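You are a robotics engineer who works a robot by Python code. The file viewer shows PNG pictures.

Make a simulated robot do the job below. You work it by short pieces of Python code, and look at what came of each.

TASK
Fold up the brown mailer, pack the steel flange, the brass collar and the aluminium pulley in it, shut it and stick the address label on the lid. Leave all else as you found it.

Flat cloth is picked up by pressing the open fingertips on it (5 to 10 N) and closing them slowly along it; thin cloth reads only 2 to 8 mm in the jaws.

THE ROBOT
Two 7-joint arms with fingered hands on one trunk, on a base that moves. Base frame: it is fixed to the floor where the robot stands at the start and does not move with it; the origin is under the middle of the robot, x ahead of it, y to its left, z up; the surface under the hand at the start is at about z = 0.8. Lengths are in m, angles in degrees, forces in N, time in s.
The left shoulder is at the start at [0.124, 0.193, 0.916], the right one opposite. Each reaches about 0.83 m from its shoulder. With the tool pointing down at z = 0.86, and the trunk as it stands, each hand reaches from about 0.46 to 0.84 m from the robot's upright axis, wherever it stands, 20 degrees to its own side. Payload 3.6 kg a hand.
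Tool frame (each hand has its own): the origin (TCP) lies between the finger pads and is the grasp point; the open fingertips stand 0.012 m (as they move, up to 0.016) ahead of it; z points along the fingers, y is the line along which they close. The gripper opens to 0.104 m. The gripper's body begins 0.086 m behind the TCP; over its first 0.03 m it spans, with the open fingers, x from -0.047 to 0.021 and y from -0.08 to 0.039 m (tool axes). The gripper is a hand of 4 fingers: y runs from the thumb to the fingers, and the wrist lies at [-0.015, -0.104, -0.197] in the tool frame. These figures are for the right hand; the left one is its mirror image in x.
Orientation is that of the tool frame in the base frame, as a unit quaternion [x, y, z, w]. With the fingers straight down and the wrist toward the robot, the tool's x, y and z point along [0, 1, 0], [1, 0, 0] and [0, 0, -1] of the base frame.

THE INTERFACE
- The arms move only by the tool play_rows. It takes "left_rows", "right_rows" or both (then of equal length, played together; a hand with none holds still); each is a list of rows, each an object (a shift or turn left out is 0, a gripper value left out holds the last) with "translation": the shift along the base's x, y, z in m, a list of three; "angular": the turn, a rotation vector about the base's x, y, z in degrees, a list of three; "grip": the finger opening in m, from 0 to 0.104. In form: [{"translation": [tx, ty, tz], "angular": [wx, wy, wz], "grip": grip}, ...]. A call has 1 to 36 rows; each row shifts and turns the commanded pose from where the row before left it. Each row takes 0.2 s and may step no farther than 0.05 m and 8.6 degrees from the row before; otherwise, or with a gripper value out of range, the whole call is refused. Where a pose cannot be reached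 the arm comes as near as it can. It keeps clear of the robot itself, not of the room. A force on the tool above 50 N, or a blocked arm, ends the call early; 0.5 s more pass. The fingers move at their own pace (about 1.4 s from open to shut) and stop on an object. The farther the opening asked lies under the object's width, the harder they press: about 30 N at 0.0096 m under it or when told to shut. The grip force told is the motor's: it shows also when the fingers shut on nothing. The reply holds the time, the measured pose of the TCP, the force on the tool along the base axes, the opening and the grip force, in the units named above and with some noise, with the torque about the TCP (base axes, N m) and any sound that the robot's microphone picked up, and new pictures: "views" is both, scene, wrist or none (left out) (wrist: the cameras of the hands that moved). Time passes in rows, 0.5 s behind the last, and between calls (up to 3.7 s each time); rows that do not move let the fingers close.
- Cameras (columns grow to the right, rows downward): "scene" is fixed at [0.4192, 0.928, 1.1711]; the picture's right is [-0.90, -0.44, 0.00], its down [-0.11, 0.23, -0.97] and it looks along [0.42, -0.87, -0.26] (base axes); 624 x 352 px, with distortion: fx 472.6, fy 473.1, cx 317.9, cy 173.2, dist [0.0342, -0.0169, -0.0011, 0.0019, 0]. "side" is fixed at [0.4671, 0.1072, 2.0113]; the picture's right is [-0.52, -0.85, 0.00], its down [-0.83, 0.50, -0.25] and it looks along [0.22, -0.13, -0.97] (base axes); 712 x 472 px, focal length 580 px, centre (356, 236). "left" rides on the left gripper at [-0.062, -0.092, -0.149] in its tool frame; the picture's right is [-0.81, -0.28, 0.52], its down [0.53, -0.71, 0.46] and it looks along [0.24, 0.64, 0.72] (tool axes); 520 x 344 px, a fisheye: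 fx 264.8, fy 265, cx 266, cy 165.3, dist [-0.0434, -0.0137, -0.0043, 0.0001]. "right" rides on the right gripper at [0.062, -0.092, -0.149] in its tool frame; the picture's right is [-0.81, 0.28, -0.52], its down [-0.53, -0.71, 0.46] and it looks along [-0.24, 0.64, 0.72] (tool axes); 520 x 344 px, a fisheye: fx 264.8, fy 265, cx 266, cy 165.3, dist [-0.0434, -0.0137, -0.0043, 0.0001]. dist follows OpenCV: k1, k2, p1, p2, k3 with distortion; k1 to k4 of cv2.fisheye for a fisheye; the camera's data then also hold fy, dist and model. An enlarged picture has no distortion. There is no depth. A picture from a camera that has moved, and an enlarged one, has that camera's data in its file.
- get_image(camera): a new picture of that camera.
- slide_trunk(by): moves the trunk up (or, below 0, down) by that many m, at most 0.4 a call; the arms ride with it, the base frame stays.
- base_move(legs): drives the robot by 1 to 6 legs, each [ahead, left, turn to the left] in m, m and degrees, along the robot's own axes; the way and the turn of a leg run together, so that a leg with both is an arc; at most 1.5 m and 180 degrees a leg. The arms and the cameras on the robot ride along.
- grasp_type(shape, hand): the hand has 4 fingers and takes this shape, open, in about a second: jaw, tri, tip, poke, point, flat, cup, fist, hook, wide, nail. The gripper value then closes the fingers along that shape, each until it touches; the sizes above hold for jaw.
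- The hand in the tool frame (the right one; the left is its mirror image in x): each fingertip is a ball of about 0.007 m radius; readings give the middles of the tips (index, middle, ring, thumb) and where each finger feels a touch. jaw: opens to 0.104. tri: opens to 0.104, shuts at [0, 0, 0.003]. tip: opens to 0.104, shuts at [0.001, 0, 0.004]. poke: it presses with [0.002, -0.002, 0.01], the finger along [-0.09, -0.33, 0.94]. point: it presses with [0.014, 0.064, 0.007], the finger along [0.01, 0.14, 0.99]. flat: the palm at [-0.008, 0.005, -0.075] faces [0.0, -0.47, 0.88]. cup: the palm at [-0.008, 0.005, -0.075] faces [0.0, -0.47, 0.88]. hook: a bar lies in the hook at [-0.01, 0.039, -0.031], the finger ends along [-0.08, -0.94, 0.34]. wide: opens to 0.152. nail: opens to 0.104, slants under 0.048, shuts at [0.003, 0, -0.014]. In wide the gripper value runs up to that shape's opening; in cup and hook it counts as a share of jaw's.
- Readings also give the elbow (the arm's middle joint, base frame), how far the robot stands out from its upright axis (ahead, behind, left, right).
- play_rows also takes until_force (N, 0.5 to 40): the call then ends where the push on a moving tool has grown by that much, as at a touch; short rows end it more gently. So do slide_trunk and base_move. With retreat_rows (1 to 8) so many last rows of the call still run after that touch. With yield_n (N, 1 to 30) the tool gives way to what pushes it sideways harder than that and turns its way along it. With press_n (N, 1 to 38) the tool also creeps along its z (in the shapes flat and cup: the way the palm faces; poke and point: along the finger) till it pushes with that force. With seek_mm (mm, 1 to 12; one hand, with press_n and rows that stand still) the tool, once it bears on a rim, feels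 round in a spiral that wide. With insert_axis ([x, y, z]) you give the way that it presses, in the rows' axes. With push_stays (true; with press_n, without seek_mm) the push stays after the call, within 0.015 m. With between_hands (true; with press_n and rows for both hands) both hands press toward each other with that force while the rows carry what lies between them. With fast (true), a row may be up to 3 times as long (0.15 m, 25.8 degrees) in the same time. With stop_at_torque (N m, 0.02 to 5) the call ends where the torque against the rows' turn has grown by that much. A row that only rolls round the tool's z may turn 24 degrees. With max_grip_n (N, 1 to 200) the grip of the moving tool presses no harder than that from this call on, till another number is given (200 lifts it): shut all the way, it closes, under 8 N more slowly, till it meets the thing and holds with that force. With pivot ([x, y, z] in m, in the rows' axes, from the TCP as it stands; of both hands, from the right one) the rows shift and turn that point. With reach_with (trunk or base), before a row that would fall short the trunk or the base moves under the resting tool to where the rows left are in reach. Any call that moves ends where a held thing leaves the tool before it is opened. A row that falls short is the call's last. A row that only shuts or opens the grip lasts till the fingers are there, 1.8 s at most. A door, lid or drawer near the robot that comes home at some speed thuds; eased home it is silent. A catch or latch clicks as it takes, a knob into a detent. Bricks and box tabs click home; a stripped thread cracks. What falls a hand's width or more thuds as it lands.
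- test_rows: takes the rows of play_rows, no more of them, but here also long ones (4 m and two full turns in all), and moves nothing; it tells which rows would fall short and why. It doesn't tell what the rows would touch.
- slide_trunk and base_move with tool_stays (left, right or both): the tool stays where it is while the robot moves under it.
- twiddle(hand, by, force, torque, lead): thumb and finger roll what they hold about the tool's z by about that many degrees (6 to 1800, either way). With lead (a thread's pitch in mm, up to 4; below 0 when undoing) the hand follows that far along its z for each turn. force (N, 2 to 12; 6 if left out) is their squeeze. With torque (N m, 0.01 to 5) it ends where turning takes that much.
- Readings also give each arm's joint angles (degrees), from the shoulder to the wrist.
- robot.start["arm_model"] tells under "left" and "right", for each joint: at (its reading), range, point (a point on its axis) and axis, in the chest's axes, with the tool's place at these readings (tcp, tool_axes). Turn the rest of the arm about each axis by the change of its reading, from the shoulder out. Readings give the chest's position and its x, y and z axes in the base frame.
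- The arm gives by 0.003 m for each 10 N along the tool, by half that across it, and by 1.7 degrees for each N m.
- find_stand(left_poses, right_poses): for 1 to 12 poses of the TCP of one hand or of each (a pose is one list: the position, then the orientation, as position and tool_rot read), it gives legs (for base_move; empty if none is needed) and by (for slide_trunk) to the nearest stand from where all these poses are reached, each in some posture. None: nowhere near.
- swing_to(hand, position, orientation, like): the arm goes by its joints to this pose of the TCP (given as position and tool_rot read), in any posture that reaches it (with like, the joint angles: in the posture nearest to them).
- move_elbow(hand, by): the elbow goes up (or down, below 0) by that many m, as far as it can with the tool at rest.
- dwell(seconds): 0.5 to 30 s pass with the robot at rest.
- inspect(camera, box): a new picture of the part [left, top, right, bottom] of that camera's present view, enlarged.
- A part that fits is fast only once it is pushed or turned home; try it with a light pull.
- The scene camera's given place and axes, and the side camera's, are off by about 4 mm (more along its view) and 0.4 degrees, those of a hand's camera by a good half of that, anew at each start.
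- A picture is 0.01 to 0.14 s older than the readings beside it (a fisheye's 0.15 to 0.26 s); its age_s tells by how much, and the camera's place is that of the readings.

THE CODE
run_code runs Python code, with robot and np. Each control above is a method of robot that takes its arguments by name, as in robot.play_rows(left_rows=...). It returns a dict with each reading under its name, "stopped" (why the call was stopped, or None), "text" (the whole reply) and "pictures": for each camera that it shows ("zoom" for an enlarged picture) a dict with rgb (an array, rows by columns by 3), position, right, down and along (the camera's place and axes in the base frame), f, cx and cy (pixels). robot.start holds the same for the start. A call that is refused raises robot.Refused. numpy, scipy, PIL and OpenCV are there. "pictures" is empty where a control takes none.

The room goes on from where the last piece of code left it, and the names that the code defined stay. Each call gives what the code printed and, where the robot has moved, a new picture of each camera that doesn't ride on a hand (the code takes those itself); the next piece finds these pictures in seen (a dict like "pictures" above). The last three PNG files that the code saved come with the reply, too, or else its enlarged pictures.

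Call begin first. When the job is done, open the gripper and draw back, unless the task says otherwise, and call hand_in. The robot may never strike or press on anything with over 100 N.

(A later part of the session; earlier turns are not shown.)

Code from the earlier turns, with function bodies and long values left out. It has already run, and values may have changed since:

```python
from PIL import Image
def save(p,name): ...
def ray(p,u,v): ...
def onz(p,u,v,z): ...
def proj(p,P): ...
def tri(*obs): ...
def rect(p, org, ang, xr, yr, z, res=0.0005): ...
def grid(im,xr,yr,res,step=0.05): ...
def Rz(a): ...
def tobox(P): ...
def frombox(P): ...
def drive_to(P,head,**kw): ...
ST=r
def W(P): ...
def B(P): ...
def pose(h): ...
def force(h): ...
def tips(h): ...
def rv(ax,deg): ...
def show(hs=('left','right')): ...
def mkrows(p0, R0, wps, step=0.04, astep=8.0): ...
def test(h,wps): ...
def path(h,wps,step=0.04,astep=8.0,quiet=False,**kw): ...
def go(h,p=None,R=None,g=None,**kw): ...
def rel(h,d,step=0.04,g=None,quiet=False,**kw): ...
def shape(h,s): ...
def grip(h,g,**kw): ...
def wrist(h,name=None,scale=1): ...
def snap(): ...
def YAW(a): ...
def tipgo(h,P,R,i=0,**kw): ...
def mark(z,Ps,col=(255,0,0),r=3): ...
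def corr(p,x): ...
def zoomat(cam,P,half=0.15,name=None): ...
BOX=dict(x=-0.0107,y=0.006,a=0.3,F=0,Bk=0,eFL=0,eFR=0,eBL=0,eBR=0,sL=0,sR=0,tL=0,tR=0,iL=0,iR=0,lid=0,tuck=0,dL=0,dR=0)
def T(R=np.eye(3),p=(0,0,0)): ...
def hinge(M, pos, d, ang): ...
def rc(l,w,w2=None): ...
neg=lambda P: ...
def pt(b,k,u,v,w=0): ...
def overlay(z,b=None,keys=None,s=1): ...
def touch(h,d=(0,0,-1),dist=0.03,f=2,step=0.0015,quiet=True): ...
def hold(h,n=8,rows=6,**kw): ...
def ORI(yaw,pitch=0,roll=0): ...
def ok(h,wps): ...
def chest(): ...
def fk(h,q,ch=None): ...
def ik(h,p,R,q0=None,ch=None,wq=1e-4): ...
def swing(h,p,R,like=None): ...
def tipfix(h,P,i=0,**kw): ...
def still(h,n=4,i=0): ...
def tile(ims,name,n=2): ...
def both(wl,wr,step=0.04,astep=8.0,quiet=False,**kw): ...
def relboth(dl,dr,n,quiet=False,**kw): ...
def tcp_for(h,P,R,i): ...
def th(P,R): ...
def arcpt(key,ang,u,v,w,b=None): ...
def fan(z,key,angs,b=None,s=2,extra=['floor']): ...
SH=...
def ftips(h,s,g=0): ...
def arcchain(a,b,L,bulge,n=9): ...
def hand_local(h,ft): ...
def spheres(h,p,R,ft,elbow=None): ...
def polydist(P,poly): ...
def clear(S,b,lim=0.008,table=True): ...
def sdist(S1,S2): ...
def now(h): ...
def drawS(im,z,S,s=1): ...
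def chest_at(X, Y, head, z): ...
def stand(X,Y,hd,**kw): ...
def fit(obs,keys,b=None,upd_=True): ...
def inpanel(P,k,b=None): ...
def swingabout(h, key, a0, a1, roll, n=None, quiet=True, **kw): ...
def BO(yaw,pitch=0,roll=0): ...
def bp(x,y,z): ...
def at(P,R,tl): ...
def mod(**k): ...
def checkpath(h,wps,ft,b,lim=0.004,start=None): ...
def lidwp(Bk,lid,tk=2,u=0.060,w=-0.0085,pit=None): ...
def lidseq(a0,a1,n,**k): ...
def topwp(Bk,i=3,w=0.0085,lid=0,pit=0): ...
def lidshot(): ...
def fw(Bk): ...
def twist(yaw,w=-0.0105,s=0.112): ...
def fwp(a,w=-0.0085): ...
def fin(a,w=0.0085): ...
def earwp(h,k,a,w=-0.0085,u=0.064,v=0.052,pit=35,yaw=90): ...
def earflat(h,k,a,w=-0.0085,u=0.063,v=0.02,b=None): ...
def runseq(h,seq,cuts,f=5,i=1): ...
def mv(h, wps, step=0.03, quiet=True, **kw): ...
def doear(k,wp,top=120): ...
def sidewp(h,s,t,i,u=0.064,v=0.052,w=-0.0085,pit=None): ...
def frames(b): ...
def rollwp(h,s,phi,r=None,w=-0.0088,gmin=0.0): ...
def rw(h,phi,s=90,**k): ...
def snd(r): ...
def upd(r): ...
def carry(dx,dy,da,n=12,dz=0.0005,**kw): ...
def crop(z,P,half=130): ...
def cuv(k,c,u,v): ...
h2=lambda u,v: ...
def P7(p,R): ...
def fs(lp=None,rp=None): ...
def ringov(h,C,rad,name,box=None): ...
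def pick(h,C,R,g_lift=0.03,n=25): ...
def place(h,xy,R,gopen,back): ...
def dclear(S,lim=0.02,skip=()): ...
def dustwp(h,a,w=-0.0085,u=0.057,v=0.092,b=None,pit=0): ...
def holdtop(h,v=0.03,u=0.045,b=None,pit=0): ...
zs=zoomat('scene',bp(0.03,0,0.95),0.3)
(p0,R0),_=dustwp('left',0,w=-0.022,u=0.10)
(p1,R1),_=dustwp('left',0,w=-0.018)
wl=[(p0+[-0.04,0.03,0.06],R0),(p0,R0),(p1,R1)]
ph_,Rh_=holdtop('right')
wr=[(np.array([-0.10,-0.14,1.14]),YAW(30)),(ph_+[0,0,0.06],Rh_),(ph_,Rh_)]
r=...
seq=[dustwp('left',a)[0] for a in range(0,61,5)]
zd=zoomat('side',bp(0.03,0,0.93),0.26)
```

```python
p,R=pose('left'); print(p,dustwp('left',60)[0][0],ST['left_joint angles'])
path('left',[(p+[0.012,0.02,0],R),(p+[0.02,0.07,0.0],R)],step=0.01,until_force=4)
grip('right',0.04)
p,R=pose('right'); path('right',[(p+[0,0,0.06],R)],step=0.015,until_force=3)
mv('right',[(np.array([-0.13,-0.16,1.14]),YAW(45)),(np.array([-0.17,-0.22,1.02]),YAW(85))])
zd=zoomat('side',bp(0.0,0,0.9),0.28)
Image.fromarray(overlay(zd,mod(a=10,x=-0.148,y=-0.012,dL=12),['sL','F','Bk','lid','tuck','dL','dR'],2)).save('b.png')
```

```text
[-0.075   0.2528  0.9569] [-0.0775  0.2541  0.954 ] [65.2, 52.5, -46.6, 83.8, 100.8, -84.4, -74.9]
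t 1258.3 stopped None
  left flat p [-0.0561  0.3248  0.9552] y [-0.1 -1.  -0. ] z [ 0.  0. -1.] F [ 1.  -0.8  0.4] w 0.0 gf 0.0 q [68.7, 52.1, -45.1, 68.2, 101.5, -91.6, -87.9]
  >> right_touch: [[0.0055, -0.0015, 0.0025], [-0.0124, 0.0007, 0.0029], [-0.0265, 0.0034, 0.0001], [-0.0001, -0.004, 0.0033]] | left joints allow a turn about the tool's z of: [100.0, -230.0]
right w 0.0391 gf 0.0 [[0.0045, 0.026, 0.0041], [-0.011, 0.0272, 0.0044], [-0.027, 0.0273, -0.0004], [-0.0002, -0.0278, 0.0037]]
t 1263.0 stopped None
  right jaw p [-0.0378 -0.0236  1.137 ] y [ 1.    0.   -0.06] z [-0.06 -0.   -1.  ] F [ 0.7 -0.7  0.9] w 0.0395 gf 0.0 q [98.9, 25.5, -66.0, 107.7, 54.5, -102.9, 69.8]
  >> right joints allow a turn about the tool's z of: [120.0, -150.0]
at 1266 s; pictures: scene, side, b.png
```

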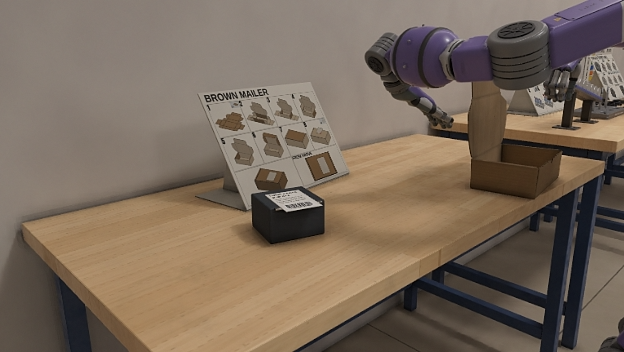

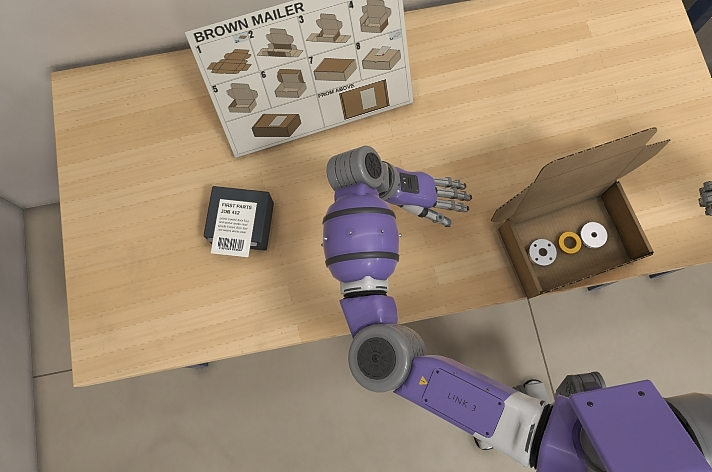

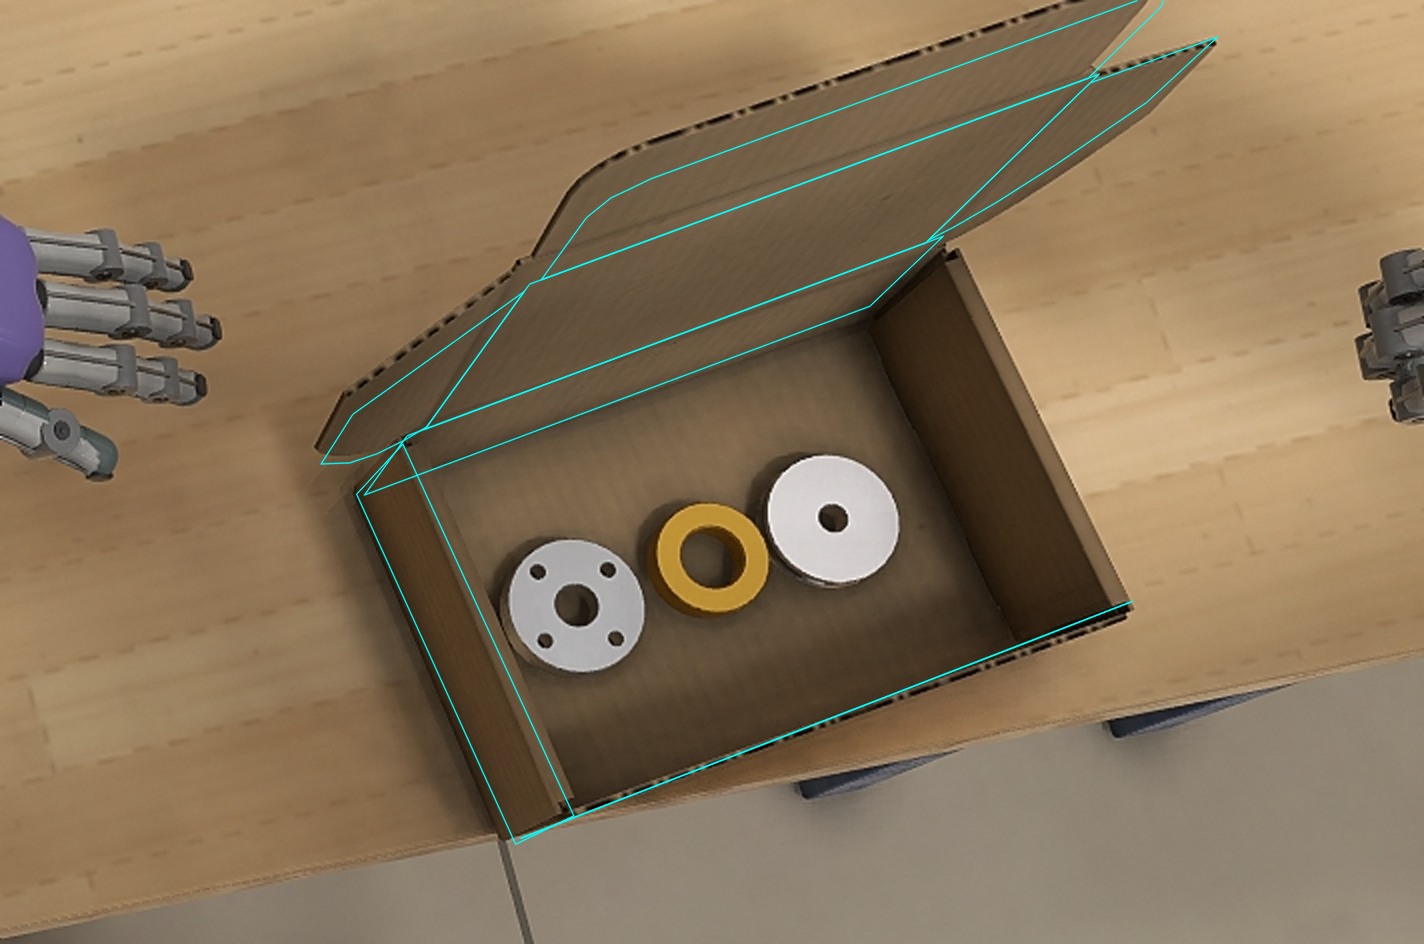

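```python
BOX.update(a=9,x=-0.148,y=-0.01,dL=12)
obs=[(zd,2,506,838,'sL',0,0.0805),(zd,2,352,498,'sL',0,-0.0805),(zd,2,1127,616,'F',0.078,0.1205),(zd,2,566,815,'F',0.078,-0.1205),(zd,2,958,250,'sR',0.078,0.0805),(zd,2,521,260,'lid',0.155,0.1125),(zd,2,1092,70,'lid',0.155,-0.1125),(zd,2,343,394,'dL',0.069,-0.124)]
fit(obs,['x','y','a','F','lid','dL'])
def grabsides(x=-0.012,z=0.85):
    wps={}
    for h,sg in (('left',1),('right',-1)):
        P=bp(x,sg*0.1205,z); R=BO(-90*sg); wps[h]=[(P+[-0.03,sg*0.03,0.11],R),(P+[0,0,0.06],R),(P,R)]
        if not (checkpath(h,wps[h],ftips(h,'jaw',0.04),BOX) and ok(h,wps[h])): return False
    for h in wps:
        mv(h,wps[h][:1]); r=mv(h,wps[h][1:],until_force=3)
        if r['stopped']: return False
    upd(robot.play_rows(left_rows=[{'grip':0.0}],right_rows=[{'grip':0.0}],max_grip_n=12)); print(ST['left_grip_width'],ST['right_grip_width'],force('left'),force('right')); return True
p,R=pose('left'); mv('left',[(np.array([-0.17,0.30,0.98]),YAW(-85))]); shape('left','jaw'); grip('left',0.04)
if grabsides():
    r=carry(-0.112-BOX['x'],0.005-BOX['y'],-BOX['a'],n=16,until_force=8); print(force('left'),force('right'))
    upd(robot.play_rows(left_rows=[{'grip':0.04}],right_rows=[{'grip':0.04}]))
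    pl,Rl=pose('left'); pr,Rr=pose('right')
    both([(pl+[0,0,0.07],Rl),(pl+[-0.04,0.16,0.11],Rl)],[(pr+[0,0,0.07],Rr),(pr+[-0.04,-0.02,0.09],Rr)],step=0.02,until_force=4)
zd=zoomat('side',bp(0.0,0,0.9),0.28)
Image.fromarray(overlay(zd,BOX,['sL','sR','F','Bk','lid','tuck','dL','dR'],2)).save('b.png')
```

```text
{'x': -0.1503, 'y': -0.0098, 'a': 8.5154, 'F': 88.7488, 'lid': -3.0292, 'dL': 12.8169} [-1.   2.9  0.9 -2.9 -0.2 -0.1  1.  -0.3 -0.6  0.2 -1.   0.9  0.8 -0.9  0.  -0. ]
left jaw [[-0.0064, 0.0573, 0.0032], [0.0104, 0.062, 0.0037], [0.0274, 0.0649, -0.0007], [-0.0086, -0.0521, 0.0042]]
left w 0.0397 gf 0.0 [[-0.0062, 0.0269, 0.0037], [0.0115, 0.0276, 0.0041], [0.0266, 0.0277, 0.0], [0.0001, -0.0274, 0.002]]
clear
every row is in reach
clear
every row is in reach
0.0065 0.0059 [ 0.4304 -1.4404  0.3   ] [-0.9116  0.7273 -0.2   ]
None
[-0.74   -1.4499  1.    ] [ 1.0338  2.0931 -1.6   ]
t 1301.9 stopped None
  left jaw p [-0.1644  0.2864  0.9598] y [ 0.   -1.    0.01] z [-0.   -0.01 -1.  ] F [-0.5  0.   0. ] w 0.0401 gf 0.0 q [49.7, 72.9, -41.9, 104.5, 109.6, -71.3, -71.6]
  right jaw p [-0.163  -0.1355  0.9411] y [-0.01  1.   -0.  ] z [-0. -0. -1.] F [ 0.5 -0.2  0.5] w 0.0392 gf 0.0 q [62.4, 58.6, -59.3, 114.4, 92.5, -63.6, -46.7]
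  >> left joints allow a turn about the tool's z of: [140.0, -190.0] | right joints allow a turn about the tool's z of: [120.0, -170.0]
at 1302 s; pictures: scene, side, b.png
```

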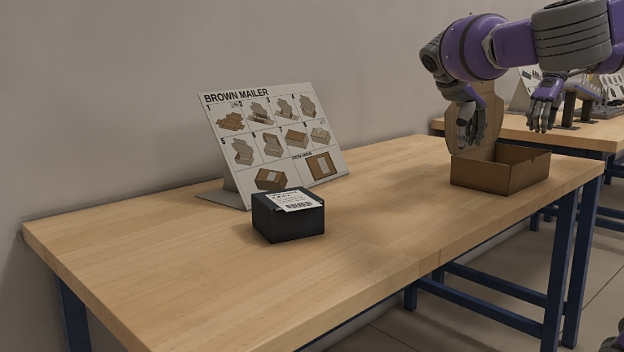

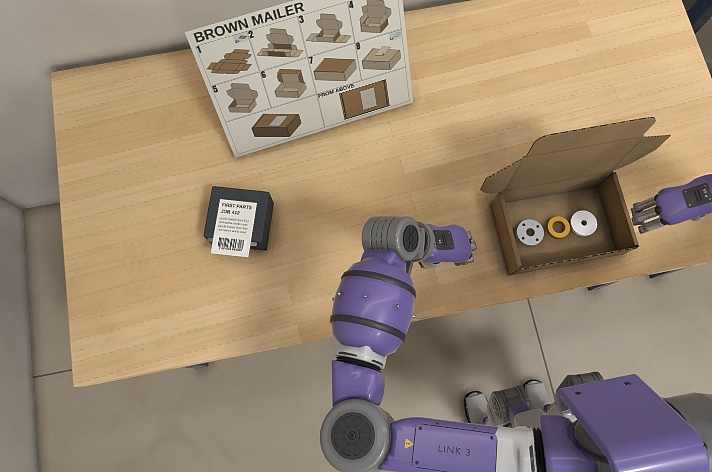

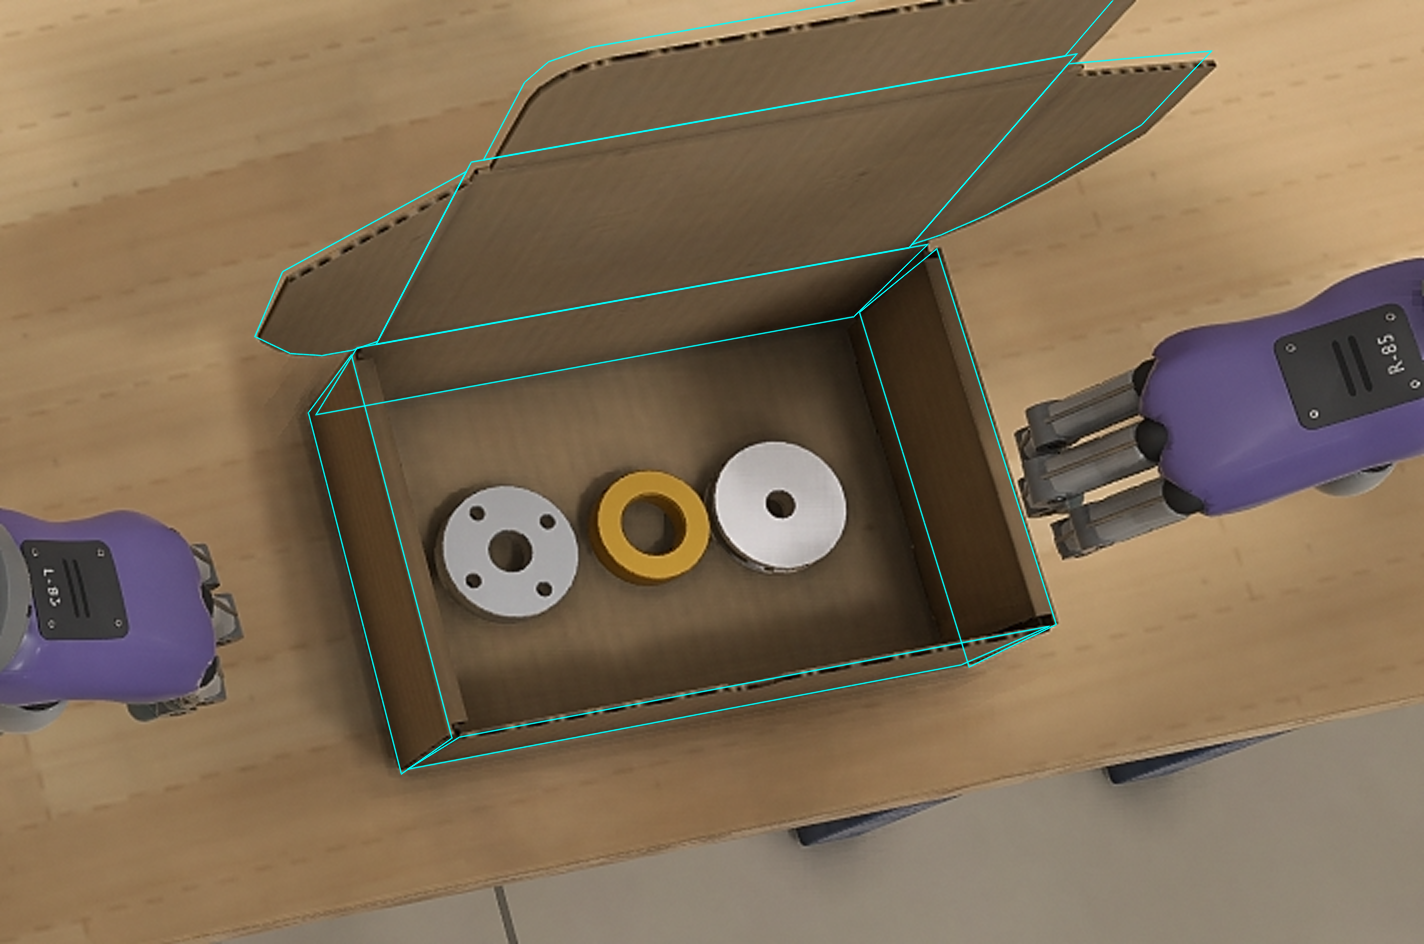

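```python
BOX.update(a=-0.3,lid=-0.8,x=-0.1125)
stand(-0.51,0.005,0)
SH['tri']=lambda g: [[0.009,0.0065+g/2,0.004],[-0.009,0.0065+g/2,0.004],[-0.025,-0.007,-0.055],[0,-0.008-g/2,0.003]]
PARTS_IN=[((0.002,0.058),0.029),((0.002,-0.001),0.024),((0.003,-0.057),0.028)]
def pclear(S):
    n,c,r=S; L=np.array([inpanel(x,'floor') for x in c]); m=(9,None)
    for (x,y),rad in PARTS_IN:
        d=np.hypot(np.maximum(np.hypot(L[:,0]-x,L[:,1]-y)-rad,0),np.maximum(L[:,2]-0.0155,0))-r
        if d.min()<m[0]: m=(round(float(d.min()),4),n[d.argmin()])
    return m
def pin(h,y=0.025,n=18):
    sg=1 if h=='left' else -1
    shape(h,'tri'); grip(h,0.05,max_grip_n=200)
    P=bp(-0.050,sg*y,0.828); R=BO(-90*sg); w=[(P+[0,0,0.11],R),(P,R)]
    S=spheres(h,P-[0,0,0.013],R,ftips(h,'tri',0.05)); print(clear(S,BOX,0.012,False),pclear(S))
    if not (checkpath(h,w,ftips(h,'tri',0.05),BOX) and ok(h,w)): return False
    mv(h,w[:1]); r=mv(h,w[1:],until_force=3)
    if r['stopped']: return False
    touch(h,[0,0,-1],0.02,3); hold(h,n); return True
print(pin('right'))
shape('left','flat')
q=None
for a in [12,30,45,60,75,90,105,120]:
    (p,R),b=dustwp('left',a,v=0.085); q,e1,e2=ik('left',p,R,q); S=spheres('left',p,R,ftips('left','flat'),fk('left',q)[2][3])
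    print(a,p.round(3),q.round(),round(e1,4),round(e2,1),clear(S,b),sdist(S,now('right')),clear(now('right'),b,0.02,False))
```

```text
stand [-0.5134  0.0032] 0.1 None
right tri [[0.0082, 0.056, 0.0045], [-0.0095, 0.0589, 0.0042], [-0.0261, -0.0068, -0.0508], [-0.0002, -0.0591, 0.0023]]
right w 0.0487 gf 0.0 [[0.0087, 0.0326, 0.0044], [-0.0092, 0.0318, 0.0035], [-0.0262, -0.0065, -0.0559], [0.0005, -0.032, 0.0029]]
floor/idxtip:1 floor/midtip:1 floor/thtip:2 F/idx:10 floor/mid:11 floor/idx:12 F/idxtip:12 (0.0126, 'midtip')
clear
every row is in reach
t 1316.1 stopped None
  right tri p [-0.1618 -0.0183  0.8136] y [0. 1. 0.] z [ 0.  0. -1.] F [-2.1 -1.8 18.2] w 0.0496 gf 0.1 q [54.8, 38.4, -71.0, 103.6, 69.6, -52.0, -37.8]
  >> left_mean force: [0.19, 0.14, -0.15] | right_mean force: [-1.27, -0.71, 16.46] | right_still pressing with: 18 | right_touch: [[0.0127, 0.0328, 0.0118], [-0.012, 0.0308, 0.0115], -, [0.0049, -0.0379, 0.0116]] | right joints allow a turn about the tool's z of: [130.0, -170.0]
True
left flat [[-0.0107, 0.0946, -0.0216], [0.0105, 0.104, -0.0163], [0.0319, 0.0914, -0.0166], [-0.0437, 0.0543, -0.0465]]
12 [0.001 0.267 0.944] [ 75.  43. -52.  61. 100. -90. -89.] 0.0 0.0 dL/idxtip:0 dL/idx:1 ('midtip', 'ring', np.float64(0.186)) floor/idxtip:0 floor/midtip:0 floor/thtip:0 floor/mid:10 floor/idx:10 F/idx:11 floor/th:11 F/idxtip:12 F/th:16 F/palm:18
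30 [-0.019  0.265  0.945] [ 72.  47. -51.  70. 101. -88. -84.] 0.0 0.0 dL/idxtip:0 dL/idx:2 ('midtip', 'ring', np.float64(0.173)) floor/idxtip:0 floor/midtip:0 floor/thtip:0 floor/mid:10 floor/idx:10 F/idx:11 floor/th:11 F/idxtip:12 F/th:16 F/palm:18
45 [-0.036  0.259  0.946] [ 69.  50. -50.  77. 102. -85. -80.] 0.0 0.0 dL/idxtip:0 dL/idx:3 dL/midtip:7 ('midtip', 'palm', np.float64(0.162)) floor/idxtip:0 floor/midtip:0 floor/thtip:0 floor/mid:10 floor/idx:10 F/idx:11 floor/th:11 F/idxtip:12 F/th:16 F/palm:18
60 [-0.057  0.253  0.947] [ 66.  54. -50.  85. 102. -82. -76.] 0.0 0.0 dL/idxtip:0 dL/midtip:1 dL/idx:4 dL/mid:7 ('midtip', 'palm', np.float64(0.148)) floor/idxtip:0 floor/midtip:0 floor/thtip:0 floor/mid:10 floor/idx:10 F/idx:11 floor/th:11 F/idxtip:12 F/th:16 F/palm:18
75 [-0.079  0.245  0.948] [ 62.  58. -49.  93. 102. -77. -69.] 0.0 0.0 dL/midtip:0 dL/idxtip:7 dL/mid:7 ('midtip', 'palm', np.float64(0.135)) floor/idxtip:0 floor/midtip:0 floor/thtip:0 floor/mid:10 floor/idx:10 F/idx:11 floor/th:11 F/idxtip:12 F/th:16 F/palm:18
90 [-0.093  0.231  0.949] [ 60.  61. -49. 100. 101. -72. -63.] 0.0 0.0 dL/midtip:0 dL/mid:7 ('midtip', 'palm', np.float64(0.121)) floor/idxtip:0 floor/midtip:0 floor/thtip:0 floor/mid:10 floor/idx:10 F/idx:11 floor/th:11 F/idxtip:12 F/th:16 F/palm:18
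105 [-0.106  0.214  0.949] [ 57.  63. -49. 107.  98. -66. -53.] 0.0 0.0 dL/midtip:0 dL/ringtip:6 dL/mid:7 ('midtip', 'palm', np.float64(0.108)) floor/idxtip:0 floor/midtip:0 floor/thtip:0 floor/mid:10 floor/idx:10 F/idx:11 floor/th:11 F/idxtip:12 F/th:16 F/palm:18
120 [-0.117  0.193  0.949] [ 56.  64. -50. 113.  92. -62. -42.] 0.0 0.0 dL/midtip:0 dL/ringtip:2 dL/mid:7 dL/ring:8 ('idxtip', 'palm', np.float64(0.093)) floor/idxtip:0 floor/midtip:0 floor/thtip:0 floor/mid:10 floor/idx:10 F/idx:11 floor/th:11 F/idxtip:12 F/th:16 F/palm:18
at 1317 s; pictures: scene, side
```

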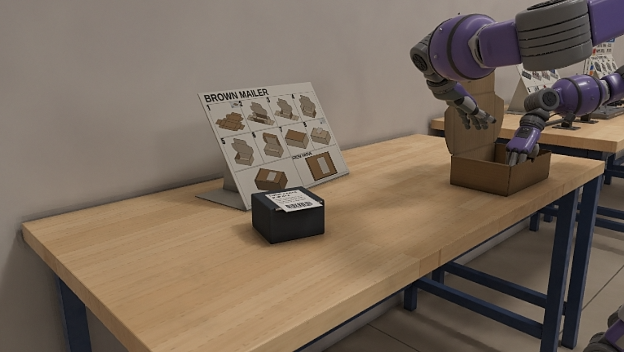

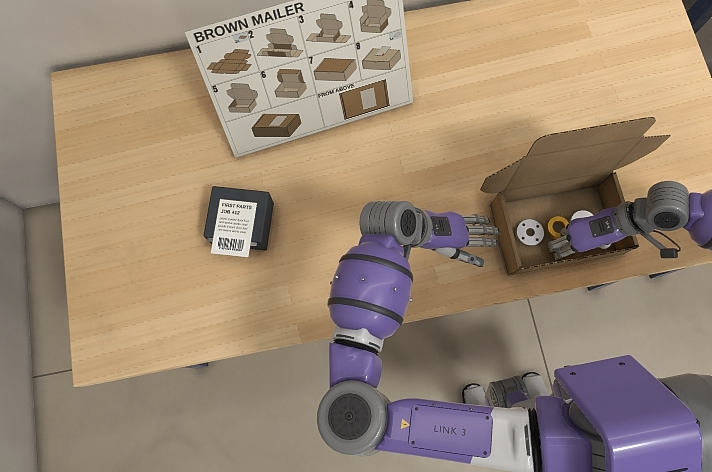

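```python
dw=lambda h,a,**k: dustwp(h,a,**{**dict(v=0.082,u=0.054),**k})[0]
p0,R0=dw('left',12,w=-0.022,u=0.105); p1,R1=dw('left',12,w=-0.018)
p,R=pose('left'); wl=[(np.array([p[0],0.335,0.96]),R),(p0,R0),(p1,R1)]
if checkpath('left',wl,ftips('left','flat'),BOX) and ok('left',wl):
    mv('left',wl[:2]); r=mv('left',wl[2:],until_force=3)
    seq=[dw('left',a) for a in range(12,61,4)]
    res=runseq('left',seq,[4,8],f=6,i=0); print(force('right'))
zd=zoomat('side',bp(0.03,0,0.93),0.26)
Image.fromarray(overlay(zd,mod(dL=60),['sL','F','Bk','lid','tuck','dL','dR'],2)).save('b.png')
```

```text
clear
every row is in reach
meanF [ 0.99  0.47 -0.14] tip [-0.0367  0.1702  0.9675] tool tip [-0.0115, 0.0968, -0.0258] [[-0.0162, 0.1045, -0.0253], None, None, None] 
meanF [ 1.48  1.37 -0.4 ] tip [-0.0517  0.1656  0.9667] tool tip [-0.0117, 0.0955, -0.0251] [[-0.0162, 0.104, -0.0247], None, None, None] 
meanF [ 1.98  1.74 -0.45] tip [-0.0745  0.1566  0.9706] tool tip [-0.0118, 0.0969, -0.0262] [[-0.0174, 0.105, -0.0251], None, None, None] 
[-1.5563  0.1667 18.6   ]
at 1331 s; pictures: scene, side, b.png
```

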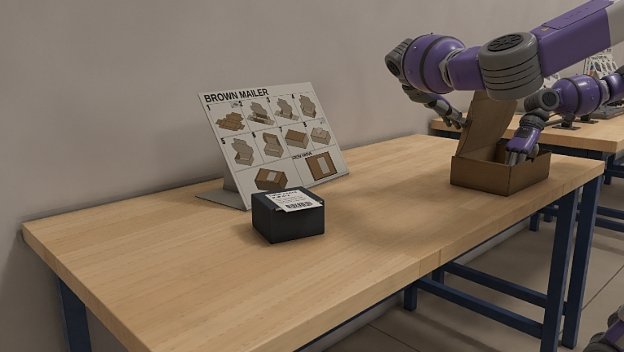

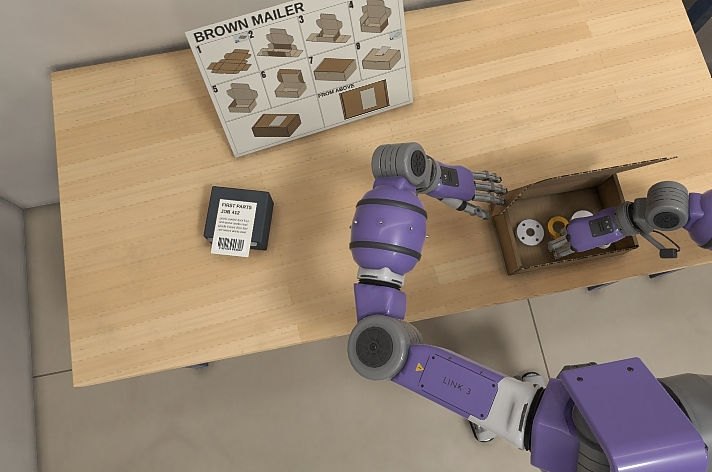

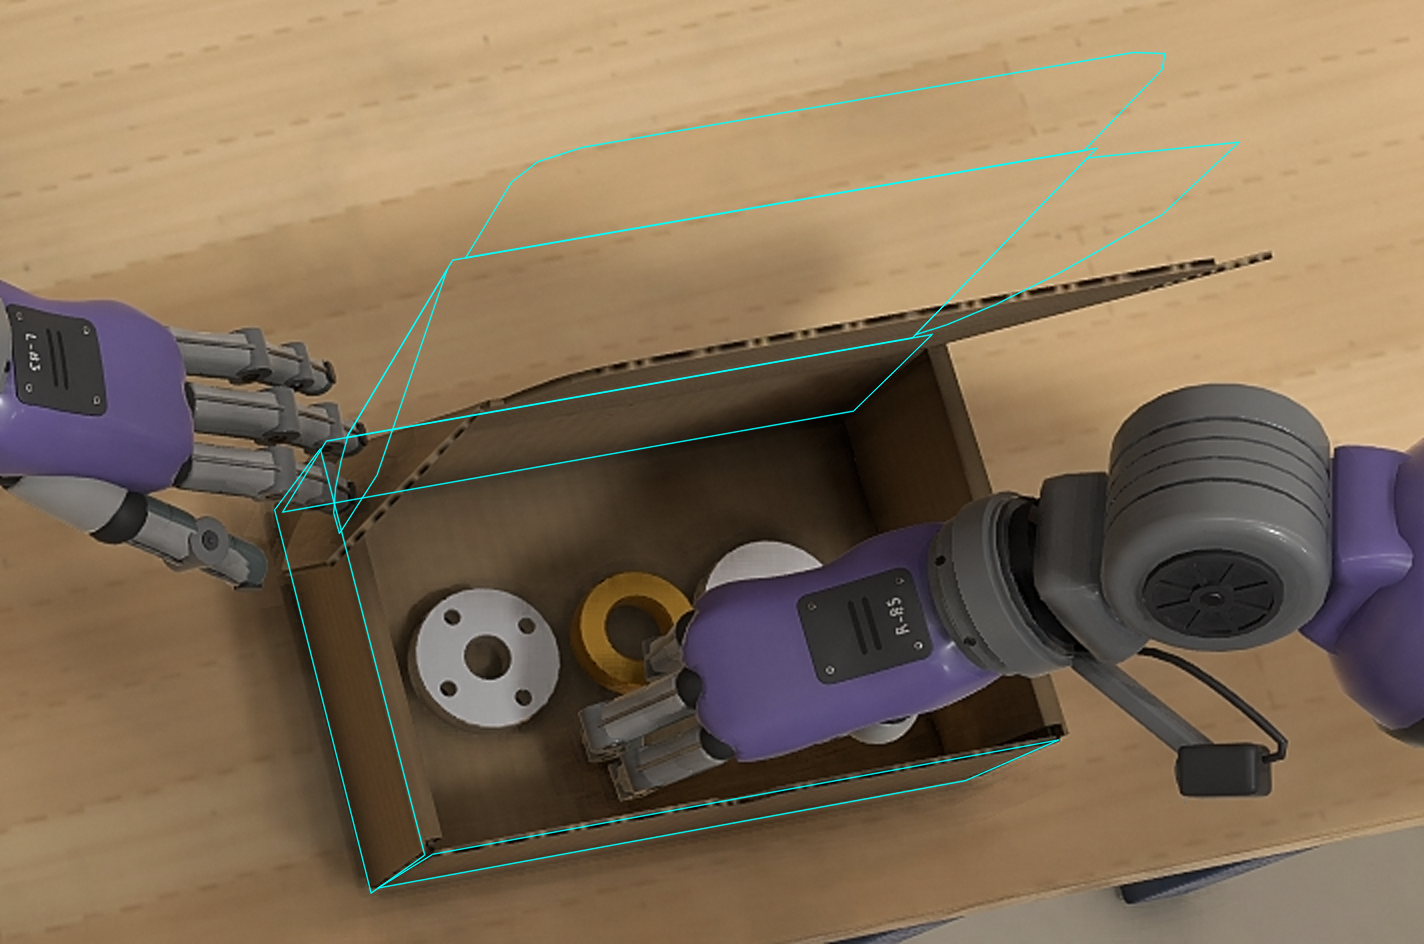

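```python
fit([(zd,2,334,563,'dL',0.069,-0.124),(zd,2,488,404,'lid',0.155,0.1125),(zd,2,1271,256,'dR',0.069,0.124)],['lid','dL'],b=mod(lid=16,dL=40),upd_=False)
AL=[(55,12),(62,10.5),(68,9),(75,7.5),(82,6),(90,4.5)]
seq=[dw('left',a,b=mod(lid=L)) for a,L in AL]
print([s[0].round(3) for s in seq],pose('left')[0])
res=runseq('left',seq,[2,4],f=6,i=1); print(force('right'))
zd=zoomat('side',bp(0.03,0,0.93),0.26)
Image.fromarray(overlay(zd,mod(dL=90,lid=4.5),['sL','F','Bk','lid','tuck','dL','dR'],2)).save('b.png')
```

```text
{'lid': 18.1115, 'dL': 40.9721} [-1.6  1.9 -0.7  0.4  0.4 -2. ]
[array([-0.067,  0.255,  0.937]), array([-0.075,  0.252,  0.937]), array([-0.081,  0.249,  0.938]), array([-0.088,  0.245,  0.938]), array([-0.094,  0.239,  0.94 ]), array([-0.098,  0.231,  0.941])] [-0.0537  0.252   0.9445]
meanF [4.34 1.61 1.42] tip [-0.0717  0.1439  0.9596] tool tip [0.0105, 0.1061, -0.0198] [[-0.0183, 0.1019, -0.0222], None, None, None] 
meanF [1.08 1.71 0.65] tip [-0.0812  0.1385  0.9559] tool tip [0.0112, 0.1057, -0.0189] [None, [0.0073, 0.1124, -0.0174], None, None] 
meanF [ 0.8   2.53 -0.05] tip [-0.0868  0.1235  0.962 ] tool tip [0.0099, 0.1088, -0.0228] [None, [0.0123, 0.1172, -0.0226], None, None] 
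[-0.3383  0.6209 18.2   ]
at 1339 s; pictures: scene, side, b.png
```

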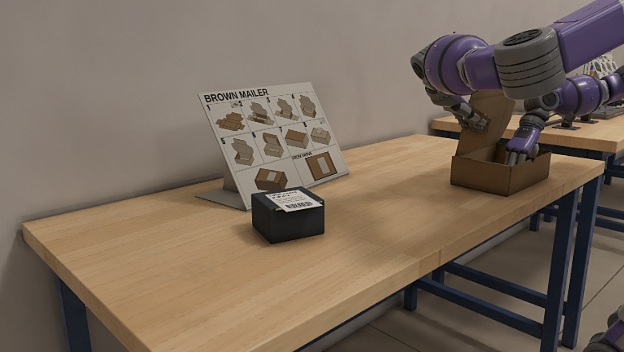

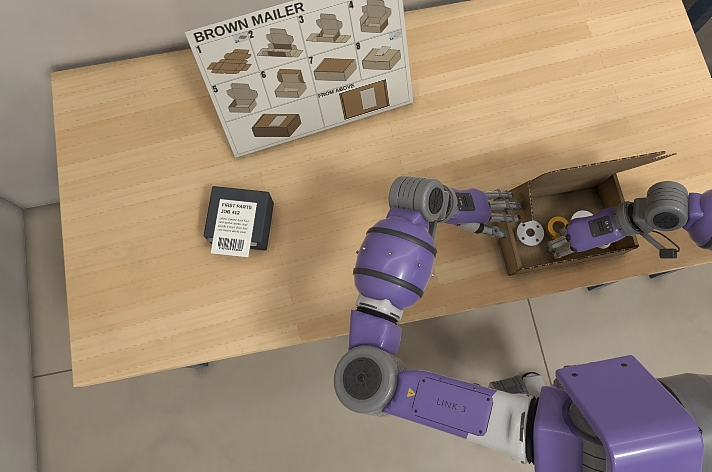

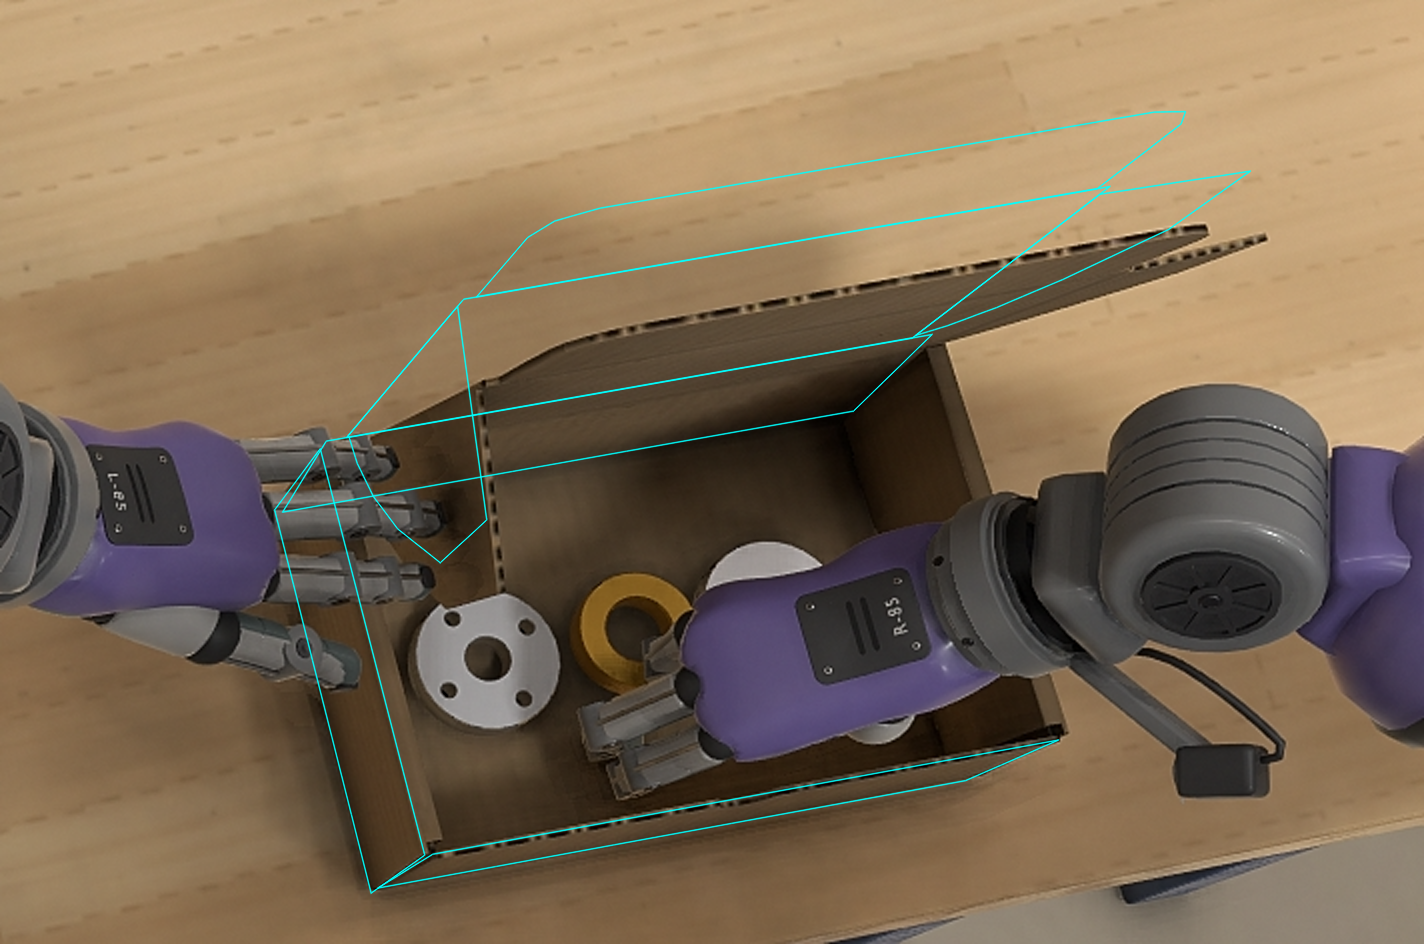

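```python
fit([(zd,2,500,592,'dL',0.069,-0.124),(zd,2,484,383,'lid',0.155,0.1125),(zd,2,1267,238,'dR',0.069,0.124)],['lid','dL'],b=mod(lid=16,dL=85),upd_=False)
AL=[(92,13.5),(99,13),(106,12),(112,11),(118,10)]
seq=[dw('left',a,b=mod(lid=L)) for a,L in AL]
res=runseq('left',seq,[2],f=6,i=1); print(force('right'))
zd=zoomat('side',bp(0.03,0,0.93),0.26)
Image.fromarray(overlay(zd,mod(dL=118,lid=10),['sL','F','Bk','lid','tuck','dL','dR'],2)).save('b.png')
```

```text
{'lid': 15.6078, 'dL': 93.2702} [ 0.   0.  -0.5  0.8  0.7 -0.9]
meanF [ 0.18  1.76 -0.17] tip [-0.0979  0.1159  0.9507] tool tip [0.0099, 0.1067, -0.0203] [None, [0.0147, 0.1152, -0.0199], None, None] 
meanF [-0.27  1.42 -0.16] tip [-0.0979  0.0957  0.9561] tool tip [0.0095, 0.1067, -0.0209] [None, [0.015, 0.1148, -0.0197], None, None] 
[ 0.4351  1.1228 17.3   ]
at 1345 s; pictures: scene, side, b.png
```

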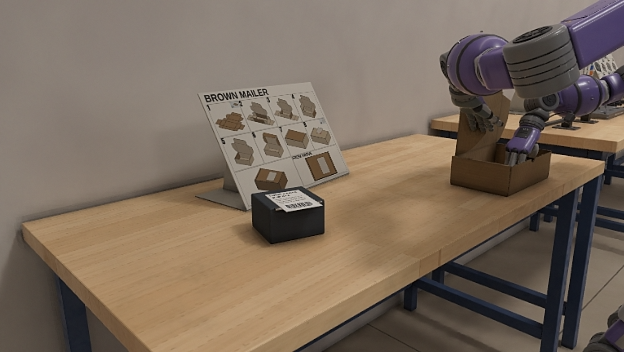

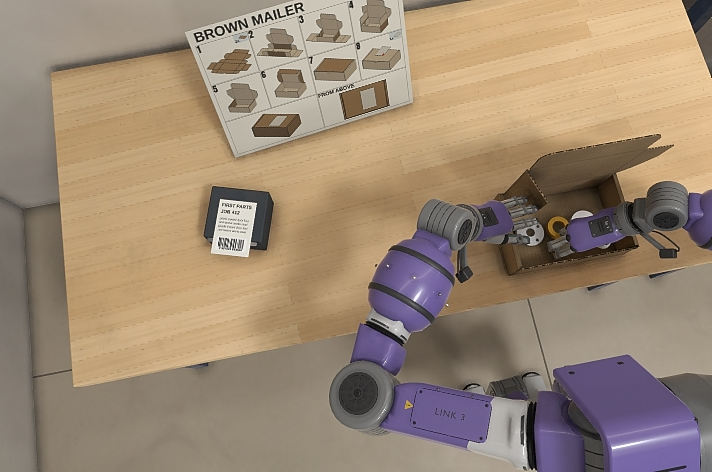

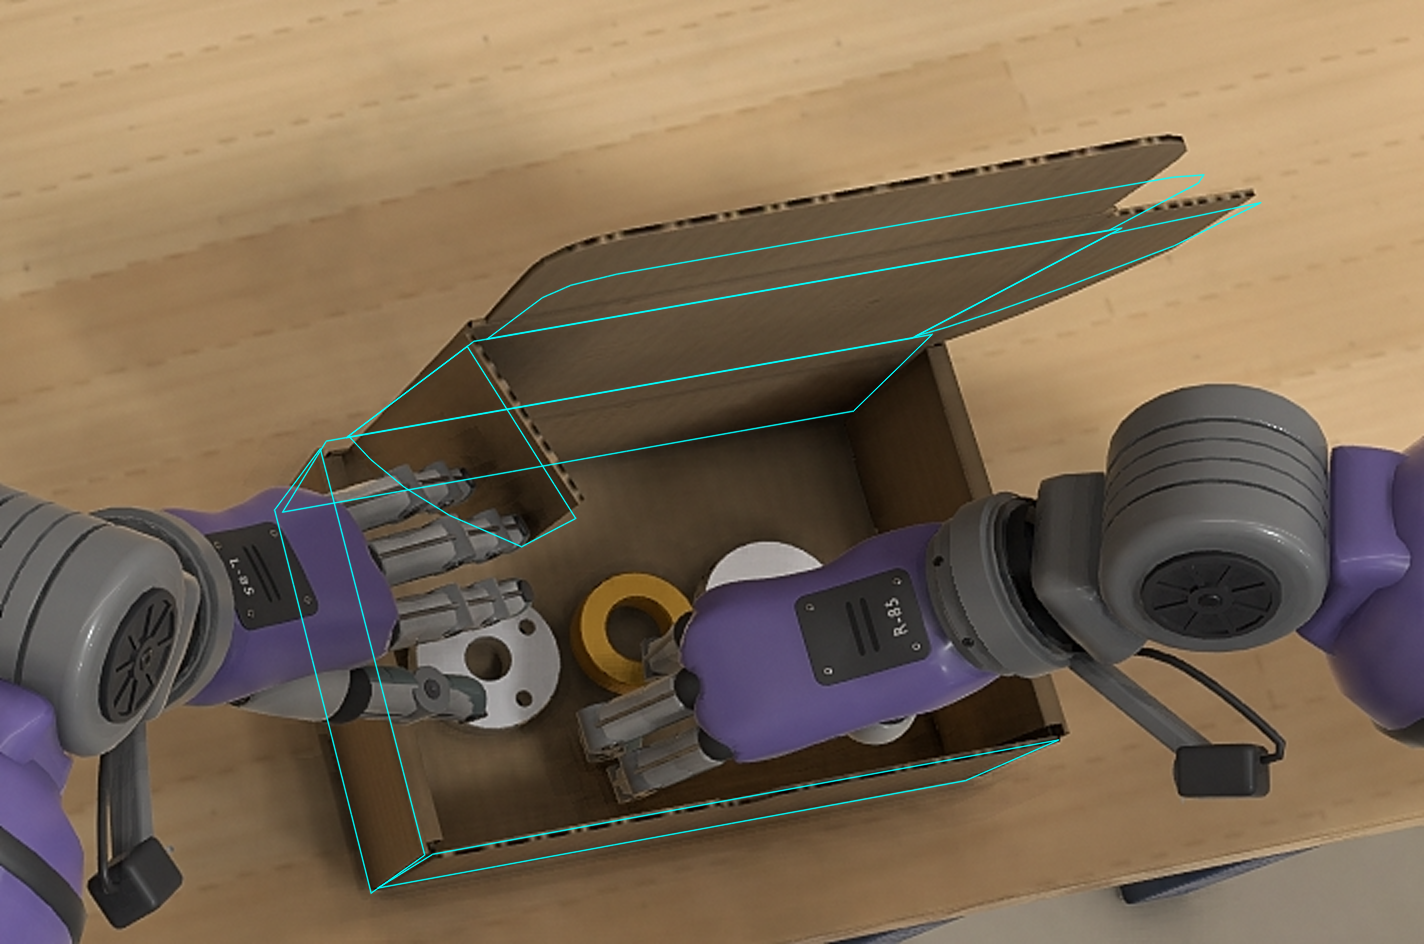

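```python
p,R=pose('left')
r=path('left',[(p+[0.002,0.02,0],R),(p+[0.003,0.045,0.0],R),(p+[-0.01,0.10,0.01],BO(-85))],step=0.008,until_force=4,quiet=True)
zd=zoomat('side',bp(0.03,0,0.93),0.26)
Image.fromarray(overlay(zd,mod(dL=90,lid=5,Bk=89.5),['sL','F','Bk','lid','tuck','dL','dR'],2)).save('b.png')
```

```text
at 1349 s; pictures: scene, side, b.png
```

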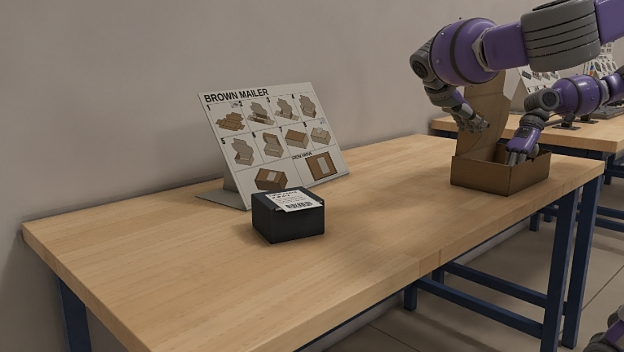

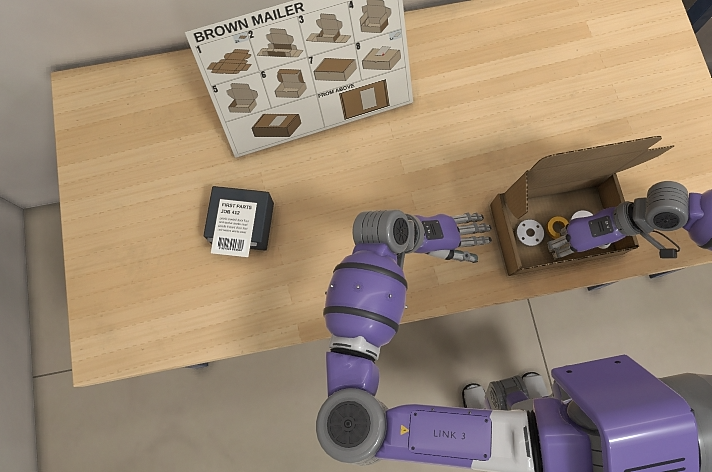

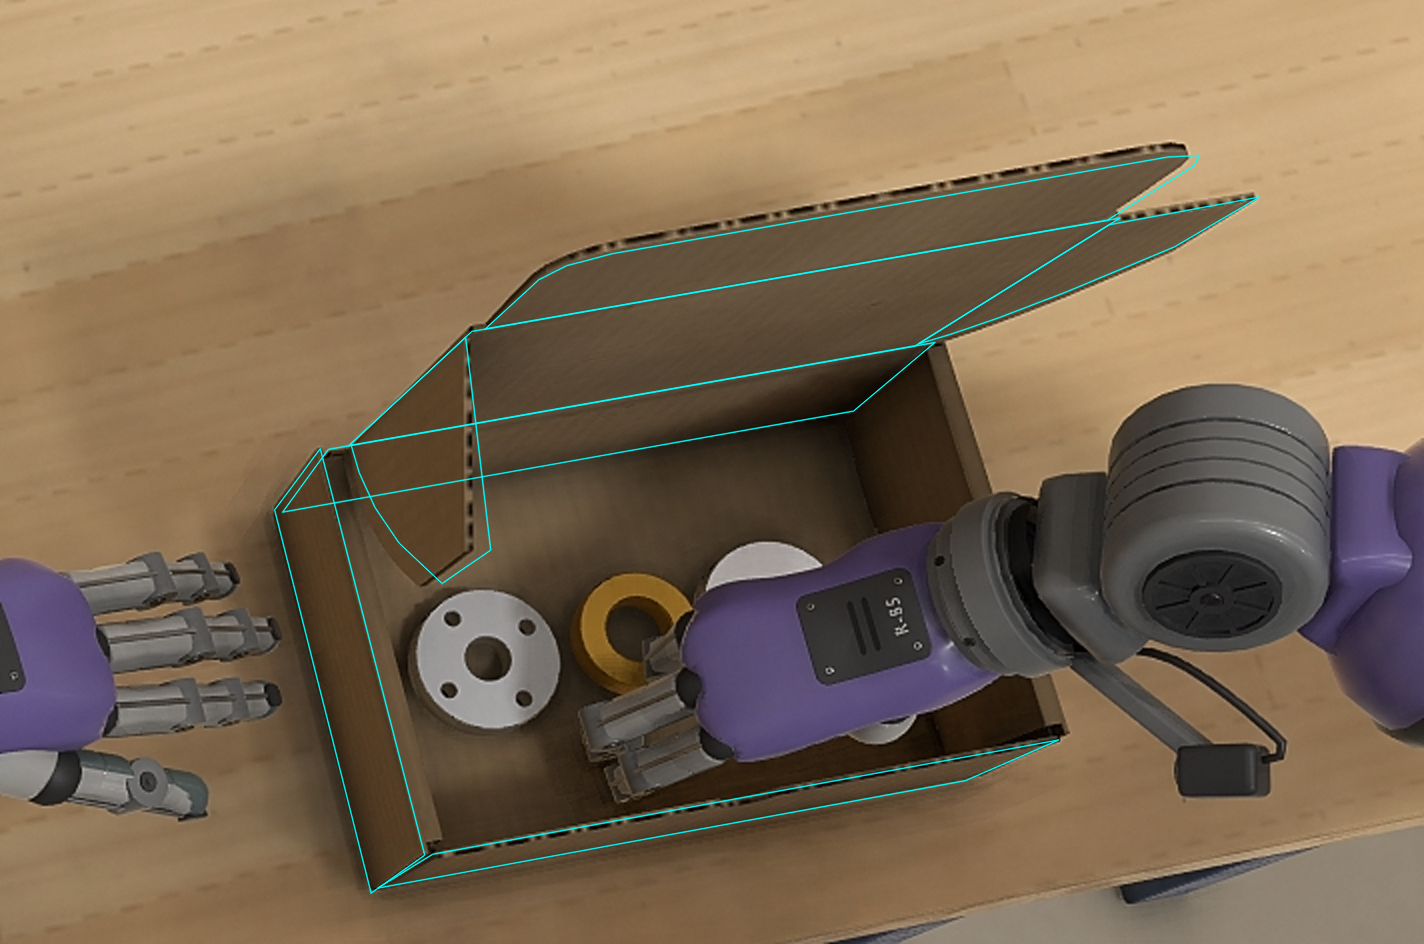

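```python
BOX.update(Bk=89.5)
fit([(zd,2,470,550,'dL',0.069,-0.124),(zd,2,424,584,'dL',0.069,-0.068),(zd,2,472,327,'lid',0.155,0.1125),(zd,2,1119,213,'lid',0.155,-0.1125),(zd,2,1255,196,'dR',0.069,0.124)],['lid','dL','dR'])
AL=[(84,4.3,-0.016),(92,4.3,-0.0085),(102,4.3,-0.0085),(112,4,-0.0085),(120,3.5,-0.0085),(125,3,-0.0085)]
seq=[dw('left',a,b=mod(lid=L),w=w) for a,L,w in AL]
res=runseq('left',seq,[],f=6,i=1)
zd=zoomat('side',bp(0.03,0,0.93),0.26)
Image.fromarray(overlay(zd,mod(dL=127,lid=3),['sL','F','Bk','lid','tuck','dL','dR'],2)).save('a.png')
p,R=pose('left')
r=path('left',[(p+[0.0,0.02,0],R),(p+[0.0,0.05,0.0],R),(p+[-0.02,0.11,0.01],BO(-85))],step=0.008,until_force=4,quiet=True)
zd=zoomat('side',bp(0.03,0,0.93),0.26)
Image.fromarray(overlay(zd,mod(dL=90,lid=3),['sL','F','Bk','lid','tuck','dL','dR'],2)).save('b.png')
```

```text
{'lid': 4.5503, 'dL': 84.4228, 'dR': -4.7681} [ 0.2 -0.4 -0.3 -0.1 -0.5  0.1 -0.2  0.5  1.4 -0.5]
meanF [-0.83  1.22  0.49] tip [-0.0971  0.0881  0.9583] tool tip [0.0103, 0.1047, -0.0191] [None, [0.0142, 0.1128, -0.0178], [0.0368, 0.1051, -0.0222], None]
at 1361 s; pictures: scene, side, a.png, b.png
```

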